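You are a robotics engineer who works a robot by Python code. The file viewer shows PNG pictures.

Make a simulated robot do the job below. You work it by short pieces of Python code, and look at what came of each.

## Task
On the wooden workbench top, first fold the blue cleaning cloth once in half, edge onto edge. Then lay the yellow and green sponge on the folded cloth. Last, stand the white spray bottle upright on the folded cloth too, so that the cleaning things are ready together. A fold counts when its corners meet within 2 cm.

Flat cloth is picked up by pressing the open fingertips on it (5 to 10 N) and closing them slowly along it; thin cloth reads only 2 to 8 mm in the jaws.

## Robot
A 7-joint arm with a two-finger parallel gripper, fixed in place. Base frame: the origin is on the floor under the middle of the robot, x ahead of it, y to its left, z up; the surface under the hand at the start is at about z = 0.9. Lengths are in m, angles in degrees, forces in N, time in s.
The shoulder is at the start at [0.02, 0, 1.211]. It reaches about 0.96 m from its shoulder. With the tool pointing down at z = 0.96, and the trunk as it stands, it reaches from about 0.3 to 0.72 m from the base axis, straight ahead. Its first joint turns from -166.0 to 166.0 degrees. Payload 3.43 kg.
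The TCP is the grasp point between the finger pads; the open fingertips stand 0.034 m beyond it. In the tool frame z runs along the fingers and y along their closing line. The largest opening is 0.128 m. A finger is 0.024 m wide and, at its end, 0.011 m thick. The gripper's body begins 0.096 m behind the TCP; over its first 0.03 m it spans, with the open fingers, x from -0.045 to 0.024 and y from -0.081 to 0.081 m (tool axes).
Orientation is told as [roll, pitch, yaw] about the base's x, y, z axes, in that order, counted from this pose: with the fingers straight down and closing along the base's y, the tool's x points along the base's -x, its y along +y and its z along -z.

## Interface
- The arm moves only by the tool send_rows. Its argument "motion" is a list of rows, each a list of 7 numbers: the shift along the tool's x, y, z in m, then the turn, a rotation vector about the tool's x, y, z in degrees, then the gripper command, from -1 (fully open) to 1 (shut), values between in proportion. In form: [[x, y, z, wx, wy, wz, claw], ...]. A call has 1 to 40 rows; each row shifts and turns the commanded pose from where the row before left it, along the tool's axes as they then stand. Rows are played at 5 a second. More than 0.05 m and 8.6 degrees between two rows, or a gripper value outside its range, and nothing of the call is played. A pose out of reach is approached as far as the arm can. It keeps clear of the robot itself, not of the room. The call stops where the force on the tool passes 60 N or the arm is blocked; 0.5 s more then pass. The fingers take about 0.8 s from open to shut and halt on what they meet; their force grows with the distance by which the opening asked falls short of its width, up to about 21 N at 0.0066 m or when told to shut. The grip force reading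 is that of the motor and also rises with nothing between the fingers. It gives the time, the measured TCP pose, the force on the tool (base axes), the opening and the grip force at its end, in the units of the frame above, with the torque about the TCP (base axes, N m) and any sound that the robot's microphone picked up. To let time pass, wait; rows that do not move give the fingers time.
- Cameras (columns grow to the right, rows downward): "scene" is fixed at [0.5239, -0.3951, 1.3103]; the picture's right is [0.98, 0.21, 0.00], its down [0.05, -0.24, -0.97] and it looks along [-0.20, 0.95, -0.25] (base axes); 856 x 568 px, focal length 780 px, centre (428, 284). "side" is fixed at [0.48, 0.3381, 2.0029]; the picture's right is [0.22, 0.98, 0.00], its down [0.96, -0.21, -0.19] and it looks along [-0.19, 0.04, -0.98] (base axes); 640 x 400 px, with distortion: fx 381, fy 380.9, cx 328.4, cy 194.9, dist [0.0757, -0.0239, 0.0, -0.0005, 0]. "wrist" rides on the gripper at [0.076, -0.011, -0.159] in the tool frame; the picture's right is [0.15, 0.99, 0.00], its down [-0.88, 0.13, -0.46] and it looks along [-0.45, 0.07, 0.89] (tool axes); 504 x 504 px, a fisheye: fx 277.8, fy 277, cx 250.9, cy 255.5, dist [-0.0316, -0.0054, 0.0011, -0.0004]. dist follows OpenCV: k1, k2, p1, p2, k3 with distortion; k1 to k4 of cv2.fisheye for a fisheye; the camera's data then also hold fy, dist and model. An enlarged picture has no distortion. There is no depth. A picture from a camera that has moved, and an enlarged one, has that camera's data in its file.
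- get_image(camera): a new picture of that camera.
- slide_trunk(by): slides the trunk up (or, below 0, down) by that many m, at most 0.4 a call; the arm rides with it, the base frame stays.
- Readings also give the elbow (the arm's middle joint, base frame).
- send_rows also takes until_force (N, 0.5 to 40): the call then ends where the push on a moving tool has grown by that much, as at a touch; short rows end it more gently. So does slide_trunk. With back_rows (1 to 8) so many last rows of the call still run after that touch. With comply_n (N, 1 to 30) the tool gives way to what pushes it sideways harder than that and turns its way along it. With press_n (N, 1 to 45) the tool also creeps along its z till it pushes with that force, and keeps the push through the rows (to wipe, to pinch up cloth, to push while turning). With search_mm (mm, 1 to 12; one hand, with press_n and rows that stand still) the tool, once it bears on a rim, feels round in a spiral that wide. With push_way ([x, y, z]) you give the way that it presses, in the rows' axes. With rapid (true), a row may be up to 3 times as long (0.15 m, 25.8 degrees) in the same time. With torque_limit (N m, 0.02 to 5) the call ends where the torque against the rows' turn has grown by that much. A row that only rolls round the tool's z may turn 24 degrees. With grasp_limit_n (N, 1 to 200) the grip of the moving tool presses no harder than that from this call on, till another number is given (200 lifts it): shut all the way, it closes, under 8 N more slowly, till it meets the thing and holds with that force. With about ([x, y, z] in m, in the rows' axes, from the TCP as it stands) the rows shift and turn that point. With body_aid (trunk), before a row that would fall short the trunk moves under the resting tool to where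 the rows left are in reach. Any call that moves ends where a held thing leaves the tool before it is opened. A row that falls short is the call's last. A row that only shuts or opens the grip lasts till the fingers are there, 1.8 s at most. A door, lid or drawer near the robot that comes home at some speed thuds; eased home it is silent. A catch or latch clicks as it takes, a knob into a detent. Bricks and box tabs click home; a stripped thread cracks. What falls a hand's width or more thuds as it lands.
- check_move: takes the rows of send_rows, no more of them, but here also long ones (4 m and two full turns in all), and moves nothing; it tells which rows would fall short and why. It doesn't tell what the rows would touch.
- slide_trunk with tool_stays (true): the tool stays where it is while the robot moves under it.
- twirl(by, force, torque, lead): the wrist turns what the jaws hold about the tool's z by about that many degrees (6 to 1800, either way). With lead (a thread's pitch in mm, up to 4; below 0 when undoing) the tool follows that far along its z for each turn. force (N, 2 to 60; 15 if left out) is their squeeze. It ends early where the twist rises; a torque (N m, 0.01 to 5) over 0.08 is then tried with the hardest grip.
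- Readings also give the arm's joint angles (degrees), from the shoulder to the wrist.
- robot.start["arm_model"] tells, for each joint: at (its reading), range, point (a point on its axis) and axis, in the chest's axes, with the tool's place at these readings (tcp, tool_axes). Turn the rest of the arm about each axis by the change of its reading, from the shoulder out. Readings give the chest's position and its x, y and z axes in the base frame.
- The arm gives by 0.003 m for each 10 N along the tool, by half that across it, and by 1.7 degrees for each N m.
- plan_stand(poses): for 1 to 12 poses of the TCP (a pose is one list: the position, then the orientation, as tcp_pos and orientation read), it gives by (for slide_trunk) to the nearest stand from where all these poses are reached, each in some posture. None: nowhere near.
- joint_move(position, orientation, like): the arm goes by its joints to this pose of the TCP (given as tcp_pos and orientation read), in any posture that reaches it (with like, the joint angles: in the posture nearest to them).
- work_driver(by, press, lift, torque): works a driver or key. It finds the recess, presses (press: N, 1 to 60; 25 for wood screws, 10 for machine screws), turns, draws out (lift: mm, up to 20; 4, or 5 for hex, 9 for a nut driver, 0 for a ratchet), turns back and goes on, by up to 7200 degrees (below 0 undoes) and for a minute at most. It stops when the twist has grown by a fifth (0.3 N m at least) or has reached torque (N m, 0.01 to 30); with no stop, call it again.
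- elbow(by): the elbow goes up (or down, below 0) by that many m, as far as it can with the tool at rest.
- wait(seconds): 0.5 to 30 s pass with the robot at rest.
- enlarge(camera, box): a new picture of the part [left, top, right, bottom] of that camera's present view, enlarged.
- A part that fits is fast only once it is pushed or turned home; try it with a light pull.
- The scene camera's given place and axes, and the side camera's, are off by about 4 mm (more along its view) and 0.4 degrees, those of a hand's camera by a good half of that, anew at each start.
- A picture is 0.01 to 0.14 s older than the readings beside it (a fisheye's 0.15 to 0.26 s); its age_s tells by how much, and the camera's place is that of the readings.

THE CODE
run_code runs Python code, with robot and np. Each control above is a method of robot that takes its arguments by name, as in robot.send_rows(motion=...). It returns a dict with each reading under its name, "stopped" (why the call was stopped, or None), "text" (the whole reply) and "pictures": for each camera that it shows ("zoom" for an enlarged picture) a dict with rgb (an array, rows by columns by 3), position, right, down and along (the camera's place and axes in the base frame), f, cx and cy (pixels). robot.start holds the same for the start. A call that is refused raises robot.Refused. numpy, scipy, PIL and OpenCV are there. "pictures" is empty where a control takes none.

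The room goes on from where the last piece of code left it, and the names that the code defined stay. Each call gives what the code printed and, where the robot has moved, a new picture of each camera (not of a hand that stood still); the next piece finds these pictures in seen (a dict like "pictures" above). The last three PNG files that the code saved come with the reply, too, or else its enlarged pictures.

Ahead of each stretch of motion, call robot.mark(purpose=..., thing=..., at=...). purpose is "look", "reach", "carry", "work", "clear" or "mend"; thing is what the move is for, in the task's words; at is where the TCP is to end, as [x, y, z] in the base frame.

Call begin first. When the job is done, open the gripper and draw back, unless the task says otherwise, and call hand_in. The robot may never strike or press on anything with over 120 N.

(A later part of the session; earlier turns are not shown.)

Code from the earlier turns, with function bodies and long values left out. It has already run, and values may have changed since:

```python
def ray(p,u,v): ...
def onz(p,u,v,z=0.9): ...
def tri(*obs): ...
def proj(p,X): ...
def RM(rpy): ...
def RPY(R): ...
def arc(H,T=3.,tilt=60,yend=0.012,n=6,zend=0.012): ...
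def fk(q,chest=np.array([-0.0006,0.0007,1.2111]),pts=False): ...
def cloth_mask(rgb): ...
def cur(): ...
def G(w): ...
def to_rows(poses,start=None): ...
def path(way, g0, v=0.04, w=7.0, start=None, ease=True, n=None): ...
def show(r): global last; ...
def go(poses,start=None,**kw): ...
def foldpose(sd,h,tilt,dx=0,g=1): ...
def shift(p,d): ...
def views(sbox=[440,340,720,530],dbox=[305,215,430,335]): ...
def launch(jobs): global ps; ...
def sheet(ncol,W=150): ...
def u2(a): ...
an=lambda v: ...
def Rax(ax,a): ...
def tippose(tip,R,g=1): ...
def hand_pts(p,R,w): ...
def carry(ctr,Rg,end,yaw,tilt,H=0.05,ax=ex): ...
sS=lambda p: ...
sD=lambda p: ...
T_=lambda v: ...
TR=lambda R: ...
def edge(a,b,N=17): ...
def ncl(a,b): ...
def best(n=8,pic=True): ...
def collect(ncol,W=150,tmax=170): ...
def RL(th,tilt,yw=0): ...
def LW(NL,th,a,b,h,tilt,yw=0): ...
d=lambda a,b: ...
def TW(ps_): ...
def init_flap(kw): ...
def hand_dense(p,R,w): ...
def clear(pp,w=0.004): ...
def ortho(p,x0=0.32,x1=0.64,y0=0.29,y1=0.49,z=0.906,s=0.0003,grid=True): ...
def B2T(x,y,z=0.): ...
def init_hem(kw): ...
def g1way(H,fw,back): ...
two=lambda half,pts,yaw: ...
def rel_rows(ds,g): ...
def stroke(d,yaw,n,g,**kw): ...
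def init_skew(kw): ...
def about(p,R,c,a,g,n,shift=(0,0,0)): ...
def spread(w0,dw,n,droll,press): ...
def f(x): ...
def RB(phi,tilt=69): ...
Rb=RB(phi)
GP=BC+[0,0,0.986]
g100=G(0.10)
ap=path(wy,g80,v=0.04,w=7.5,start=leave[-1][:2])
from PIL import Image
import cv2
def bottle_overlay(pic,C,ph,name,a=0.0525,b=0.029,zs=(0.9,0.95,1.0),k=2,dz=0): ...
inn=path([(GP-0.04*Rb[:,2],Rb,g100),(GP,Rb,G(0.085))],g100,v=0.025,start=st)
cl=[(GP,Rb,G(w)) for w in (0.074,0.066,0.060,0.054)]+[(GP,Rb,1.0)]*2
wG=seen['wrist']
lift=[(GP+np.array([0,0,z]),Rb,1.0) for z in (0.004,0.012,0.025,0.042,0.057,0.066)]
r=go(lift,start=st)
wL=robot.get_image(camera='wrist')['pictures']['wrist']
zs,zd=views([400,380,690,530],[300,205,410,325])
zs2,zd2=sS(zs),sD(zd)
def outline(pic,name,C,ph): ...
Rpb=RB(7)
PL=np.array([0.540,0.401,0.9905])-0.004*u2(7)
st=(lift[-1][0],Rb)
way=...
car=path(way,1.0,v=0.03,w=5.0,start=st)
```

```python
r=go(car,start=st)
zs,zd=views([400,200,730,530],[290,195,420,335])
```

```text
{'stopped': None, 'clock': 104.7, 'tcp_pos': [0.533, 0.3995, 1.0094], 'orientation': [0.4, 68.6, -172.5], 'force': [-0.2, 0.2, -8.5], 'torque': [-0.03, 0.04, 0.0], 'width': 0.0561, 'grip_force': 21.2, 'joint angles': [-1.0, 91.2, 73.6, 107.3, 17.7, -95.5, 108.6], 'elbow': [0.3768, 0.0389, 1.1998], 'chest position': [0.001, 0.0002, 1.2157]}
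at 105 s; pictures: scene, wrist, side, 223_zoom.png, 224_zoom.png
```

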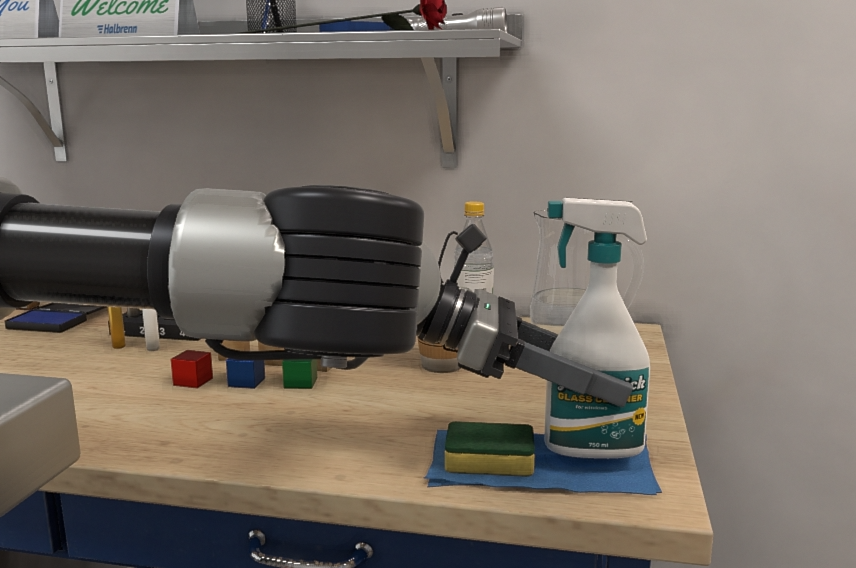

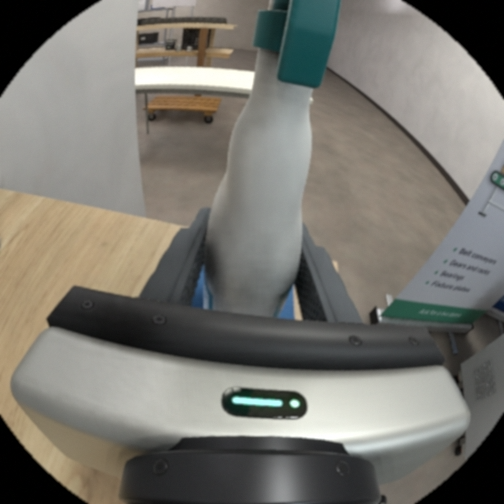

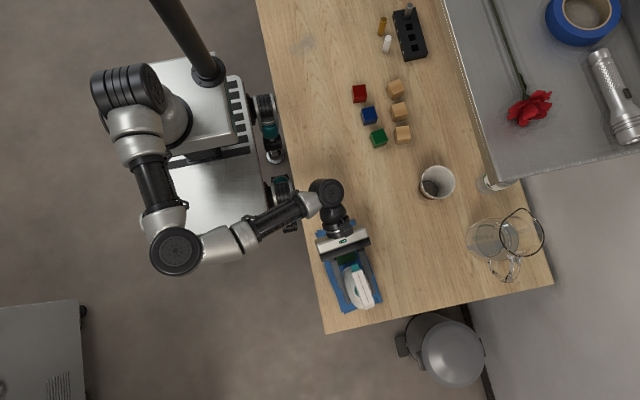

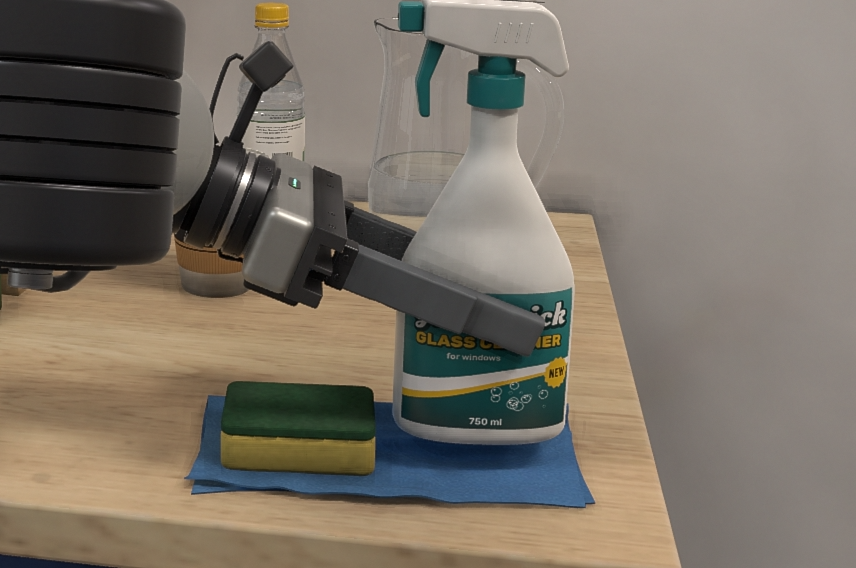

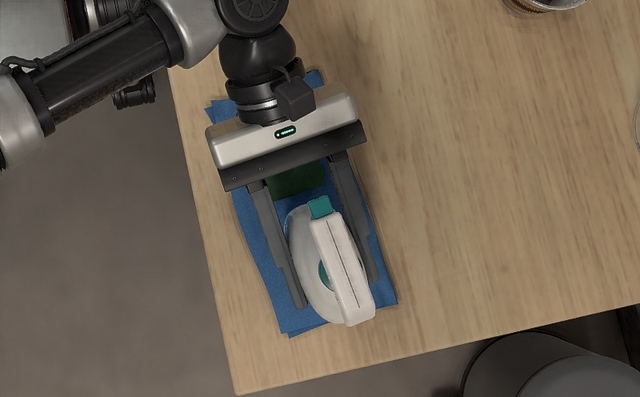

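```python
p0,R0=car[-1][0],car[-1][1]
dz=np.cumsum([0.004,0.004,0.003,0.002,0.0015,0.0015,0.0015,0.0015,0.0015,0.0015,0.0015])
dn=[(p0-np.array([0,0,d]),R0,1.0) for d in dz]
r=go(dn,start=(p0,R0),until_force=6)
print(r['text'])
zs,zd=views([400,190,730,530],[290,195,420,335])
```

```text
{'stopped': None, 'clock': 107.1, 'tcp_pos': [0.5341, 0.4007, 0.9879], 'orientation': [0.1, 68.7, -172.9], 'force': [-0.6, -0.8, -3.4], 'torque': [-0.05, 0.01, 0.02], 'width': 0.0561, 'grip_force': 20.9, 'joint angles': [-1.5, 92.9, 71.5, 106.0, 15.7, -94.7, 110.1], 'elbow': [0.3789, 0.0409, 1.1847], 'chest position': [0.0008, 0.0, 1.2158]}
clock: 107.1
tcp_pos: [0.5341, 0.4007, 0.9879]
orientation: [0.1, 68.7, -172.9]
force: [-0.6, -0.8, -3.4]
torque: [-0.05, 0.01, 0.02]
width: 0.0561
grip_force: 20.9
joint angles: [-1.5, 92.9, 71.5, 106.0, 15.7, -94.7, 110.1]
elbow: [0.3789, 0.0409, 1.1847]
joints allow a turn about the tool's z of: [80.0, -360.0]
trunk travel left (down, up): [-0.275, 0.049]
chest position: [0.0008, 0.0, 1.2158]
chest axes: [[1.0, 0.0, -0.0002], [0.0, 1.0, -0.0001], [0.0002, 0.0001, 1.0]]
at 107 s; pictures: scene, wrist, side, 227_zoom.png, 228_zoom.png
```

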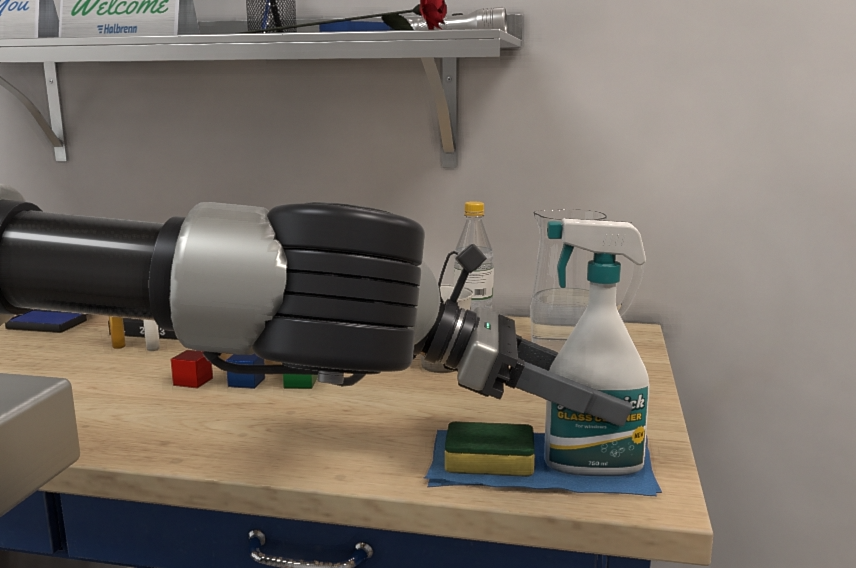

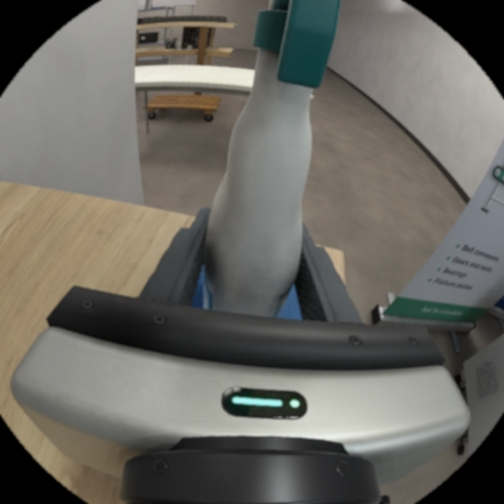

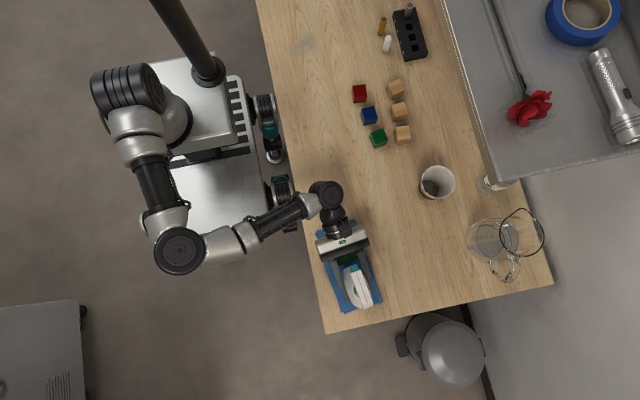

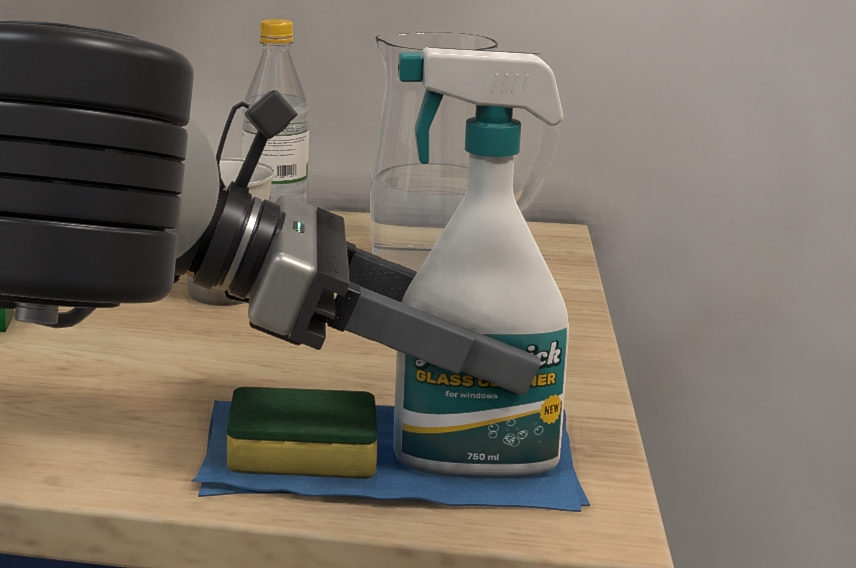

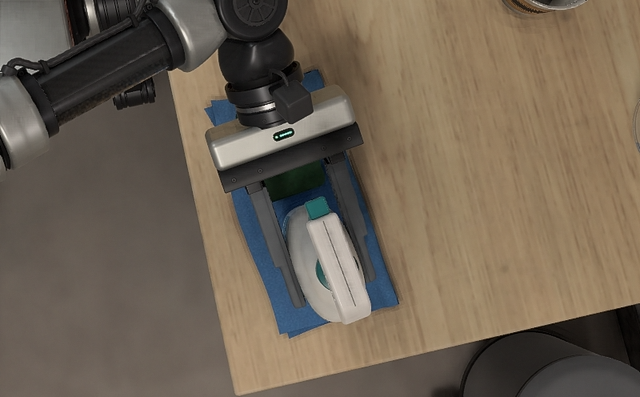

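```python
p1=dn[-1][0]; p2=p1-np.array([0,0,0.0008])
r=go([(p2,R0,1.0),(p2,R0,1.0)],start=(p1,R0))
if r['force'][2]>-3.0:
    OUT=p2-0.15*R0[:,2]+np.array([0,0,0.02])
    robot.mark(purpose='clear',thing='white spray bottle',at=[float(v) for v in OUT])
    r=go([(p2,R0,G(w)) for w in (0.052,0.058,0.064,0.070)],start=(p2,R0))
zs,zd=views([400,190,730,530],[290,195,420,335])
```

```text
{'stopped': None, 'clock': 107.9, 'tcp_pos': [0.5337, 0.4007, 0.9877], 'orientation': [0.1, 69.1, -172.9], 'force': [0.5, -0.4, 3.2], 'torque': [-0.03, 0.01, 0.03], 'width': 0.0561, 'grip_force': 20.7, 'joint angles': [-1.6, 92.9, 71.4, 106.0, 15.4, -94.8, 110.3], 'elbow': [0.3782, 0.0431, 1.1875], 'chest position': [-0.0011, -0.0002, 1.2155]}
{'stopped': None, 'clock': 110.2, 'tcp_pos': [0.5336, 0.4007, 0.9875], 'orientation': [0.0, 68.9, -172.9], 'force': [-0.3, -0.2, 0.3], 'torque': [0.02, 0.02, 0.01], 'width': 0.0699, 'grip_force': 0.0, 'joint angles': [-1.5, 92.9, 71.4, 106.0, 15.5, -94.7, 110.3], 'elbow': [0.3752, 0.0419, 1.1874], 'chest position': [-0.0009, 0.0, 1.2155]}
at 110 s; pictures: scene, wrist, side, 232_zoom.png, 233_zoom.png
```

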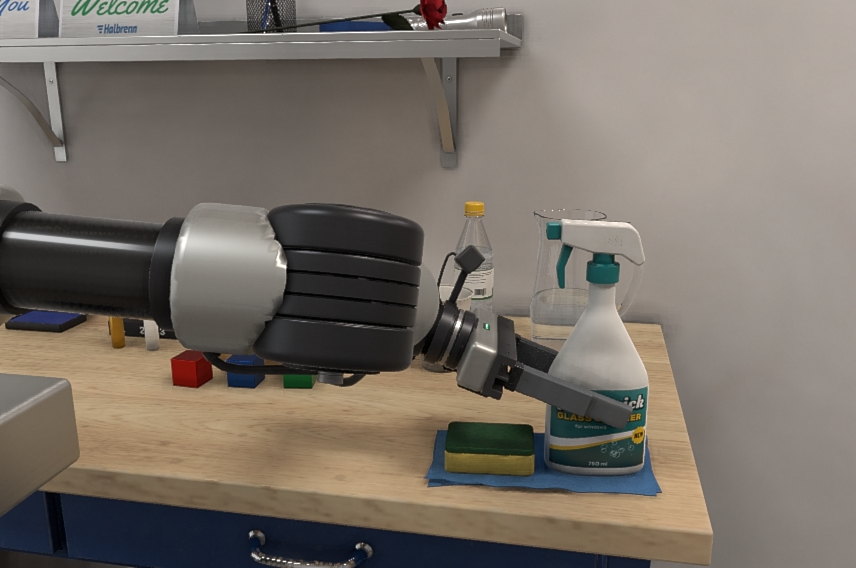

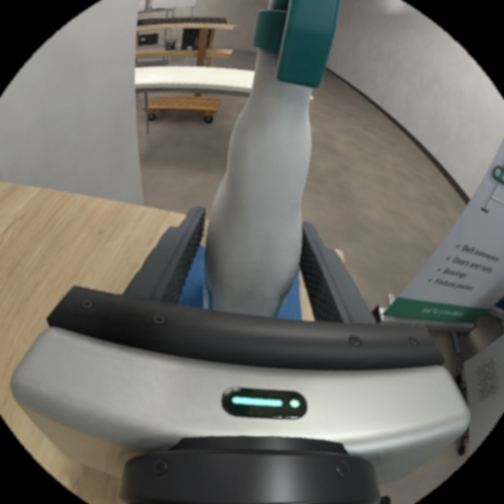

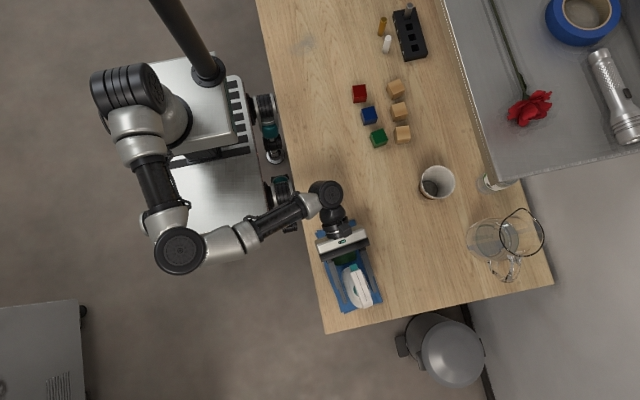

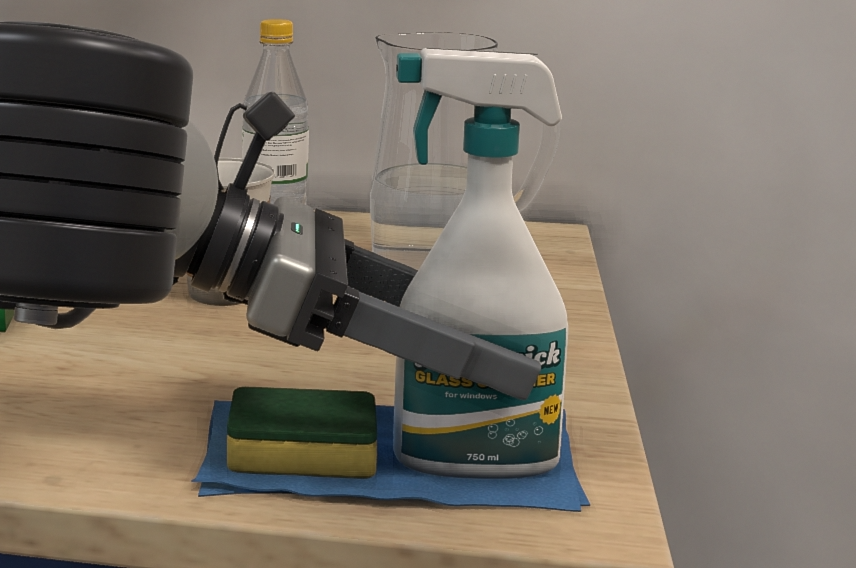

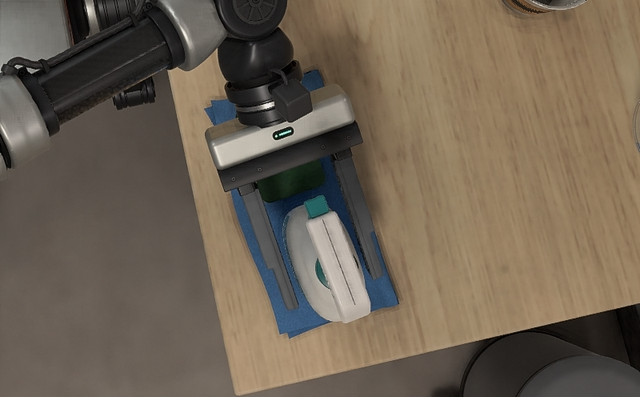

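```python
OUT=p2-0.19*R0[:,2]+np.array([0,0,0.03])
ret=[(p2,R0,G(0.085))]+path([(p2-0.02*R0[:,2],R0,G(0.11)),(p2-0.10*R0[:,2]+np.array([0,0,0.004]),R0,-1.0),(OUT,R0,-1.0)],G(0.085),v=0.03,start=(p2,R0))
chk=robot.check_move(motion=to_rows(ret,(p2,R0)))['text'];print(chk,OUT)
if chk.startswith('every row'):
    robot.mark(purpose='clear',thing='white spray bottle',at=[float(v) for v in OUT])
    r=go(ret,start=(p2,R0))
    zs,zd=views([400,380,690,530],[300,205,410,325])
```

```text
every row is in reach [0.36   0.3789 1.0823]
{'stopped': None, 'clock': 113.4, 'tcp_pos': [0.3583, 0.3775, 1.0822], 'orientation': [-0.1, 68.9, -172.9], 'force': [0.0, 0.3, -0.2], 'torque': [-0.01, 0.03, 0.01], 'width': 0.128, 'grip_force': 0.0, 'joint angles': [-14.0, 71.7, 72.2, 129.8, 44.5, -115.0, 132.9], 'elbow': [0.3467, 0.1161, 1.3185], 'chest position': [0.0004, 0.0013, 1.2159]}
at 113 s; pictures: scene, wrist, side, 237_zoom.png, 238_zoom.png
```

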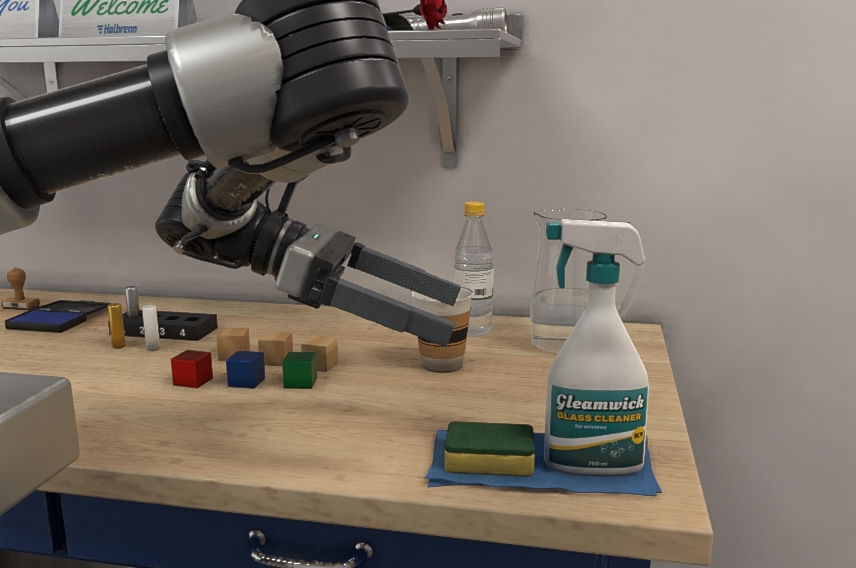

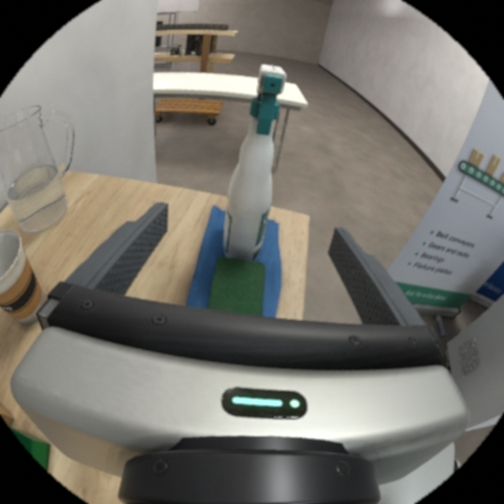

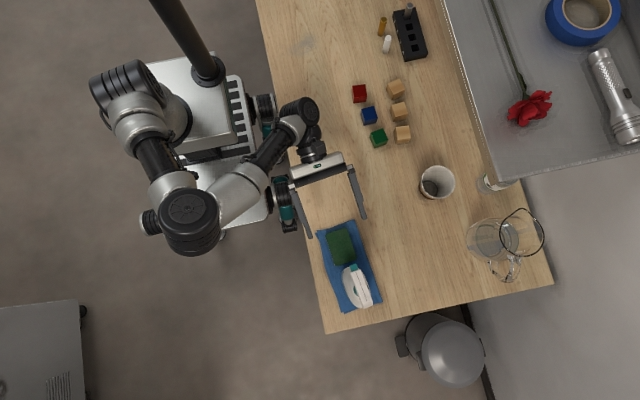

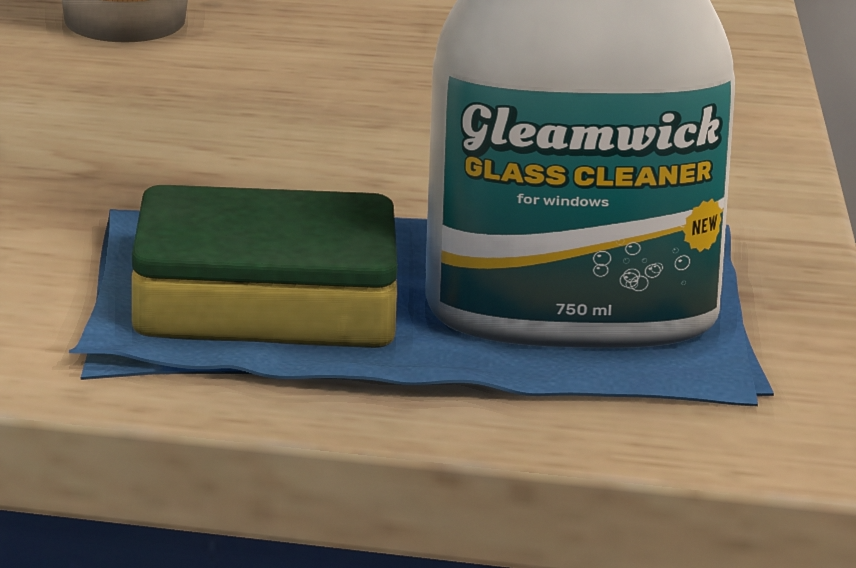

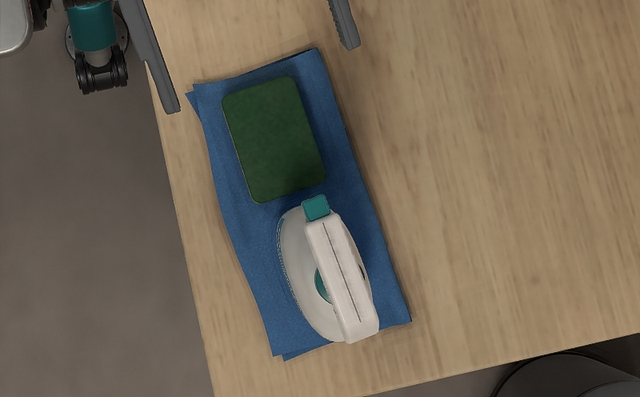

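```python
S,D=sS(zs),sD(zd)
LU=tri((S,69,351),(D,193,85));LL=tri((S,81,378),(D,185,92))
RU=tri((S,758,404),(D,273,356));RL=tri((S,774,395),(D,284,361))
for n,a in (('LU',LU),('LL',LL),('RU',RU),('RL',RL)):print(n,np.round(a[0],4),np.round(a[1],4))
print('gaps',np.linalg.norm(LU[0]-LL[0]),np.linalg.norm(RU[0]-RL[0]))
a=robot.start['pictures'];sc=robot.get_image(camera='scene')['pictures']['scene'];sd=robot.get_image(camera='side')['pictures']['side']
Image.fromarray(np.vstack([a['scene']['rgb'],sc['rgb']])).save('/tmp/c_scene.png')
Image.fromarray(np.vstack([a['side']['rgb'],sd['rgb']])).save('/tmp/c_side.png')
e1=robot.enlarge(camera='scene',box=[410,455,490,505])['pictures']['zoom'];e2=robot.enlarge(camera='scene',box=[600,455,680,505])['pictures']['zoom']
Image.fromarray(np.vstack([e1['rgb'],e2['rgb']])).save('/tmp/c_corners.png')
```

```text
LU [0.3668 0.3307 0.9048] [0.0005 0.0005]
LL [0.3717 0.3228 0.8992] [0.0006 0.0006]
RU [0.603  0.3484 0.9017] [0.0009 0.0009]
RL [0.6089 0.3565 0.9014] [0.0009 0.0009]
gaps 0.01090647744514756 0.010000394681264384
at 113 s; pictures: c_scene.png, c_side.png, c_corners.png
```

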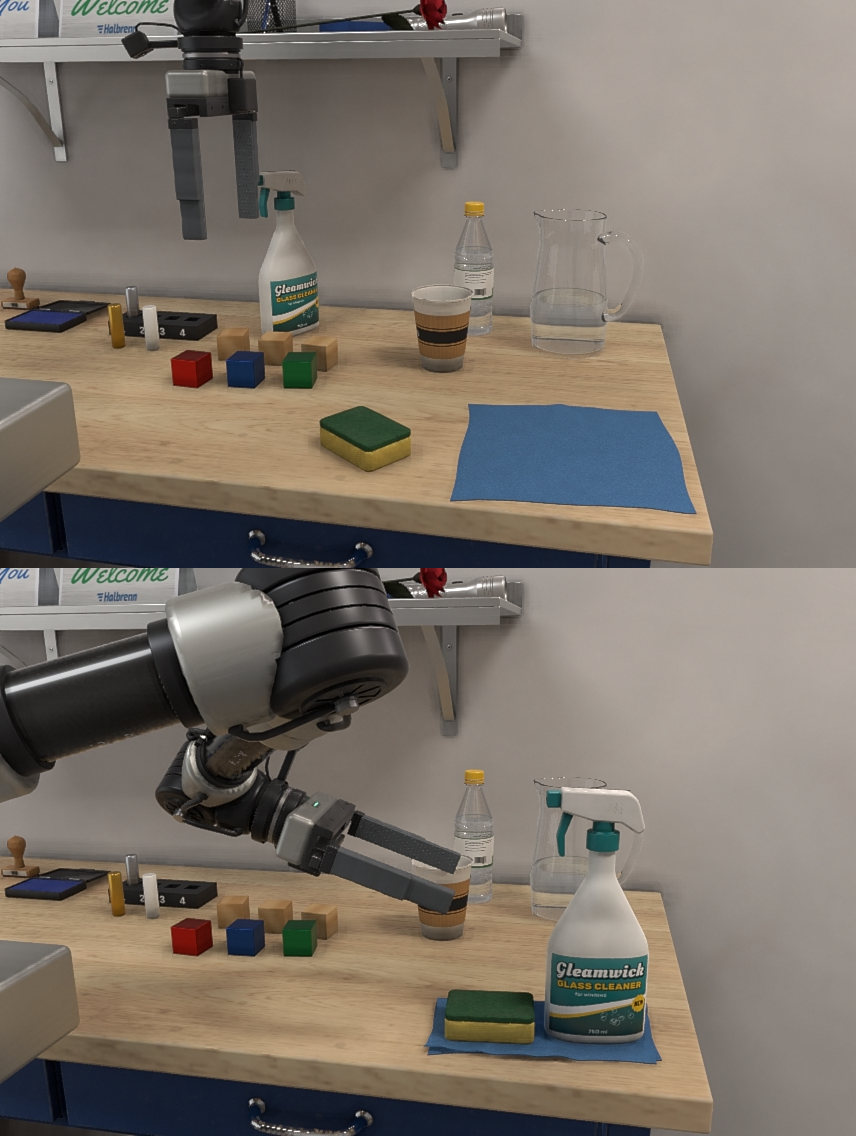

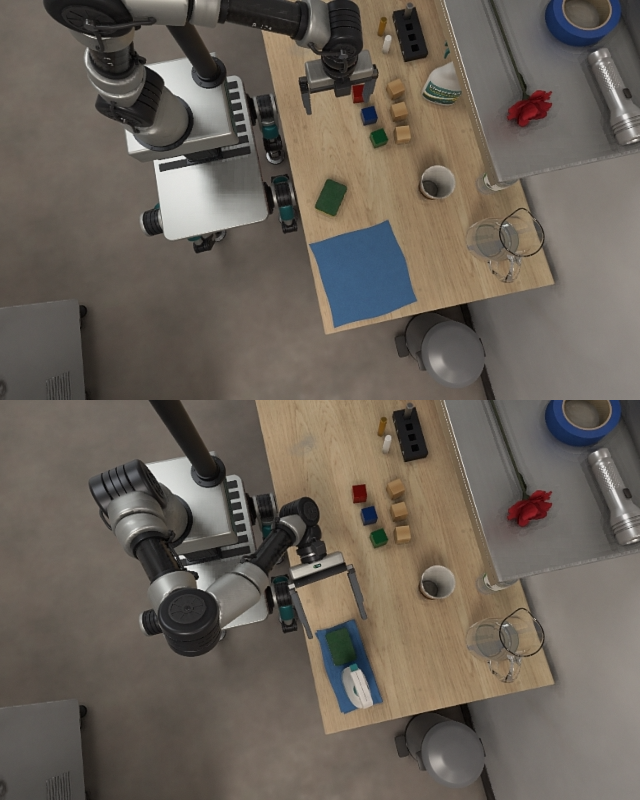

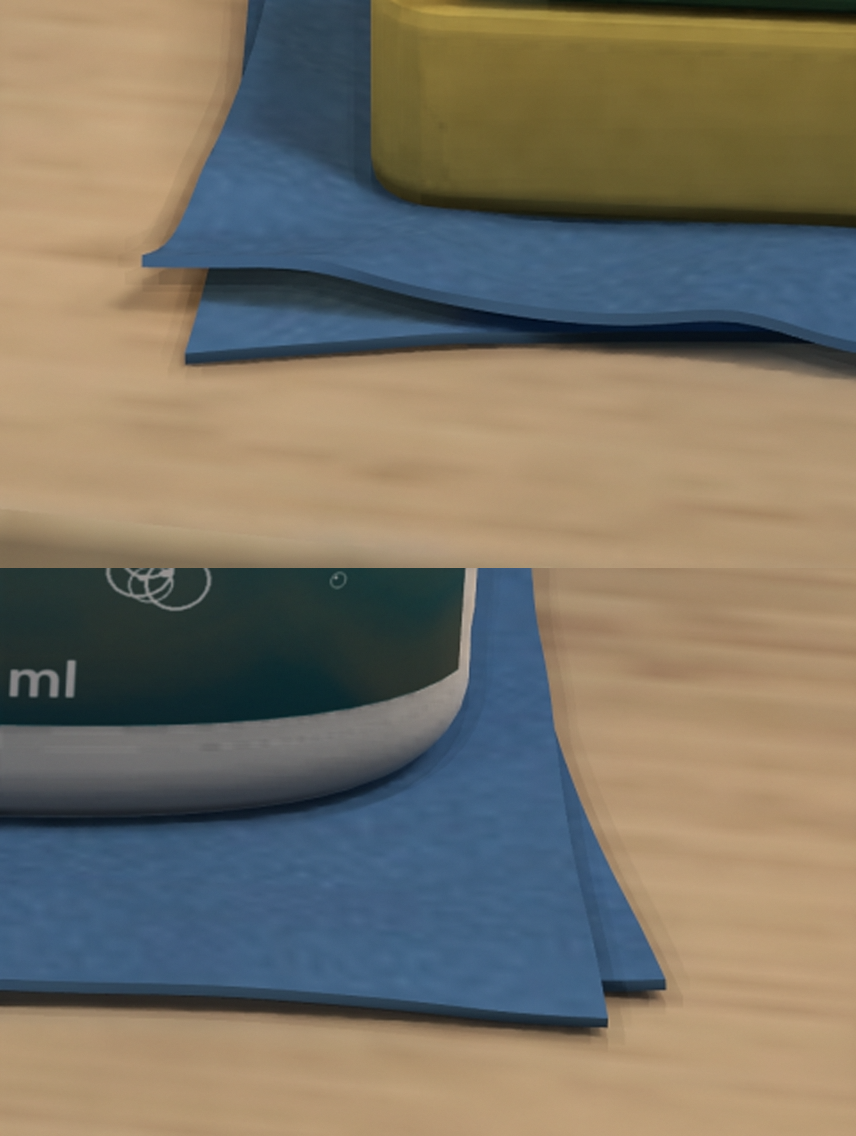

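Request:
hand_in()

```text
Handed in.
```

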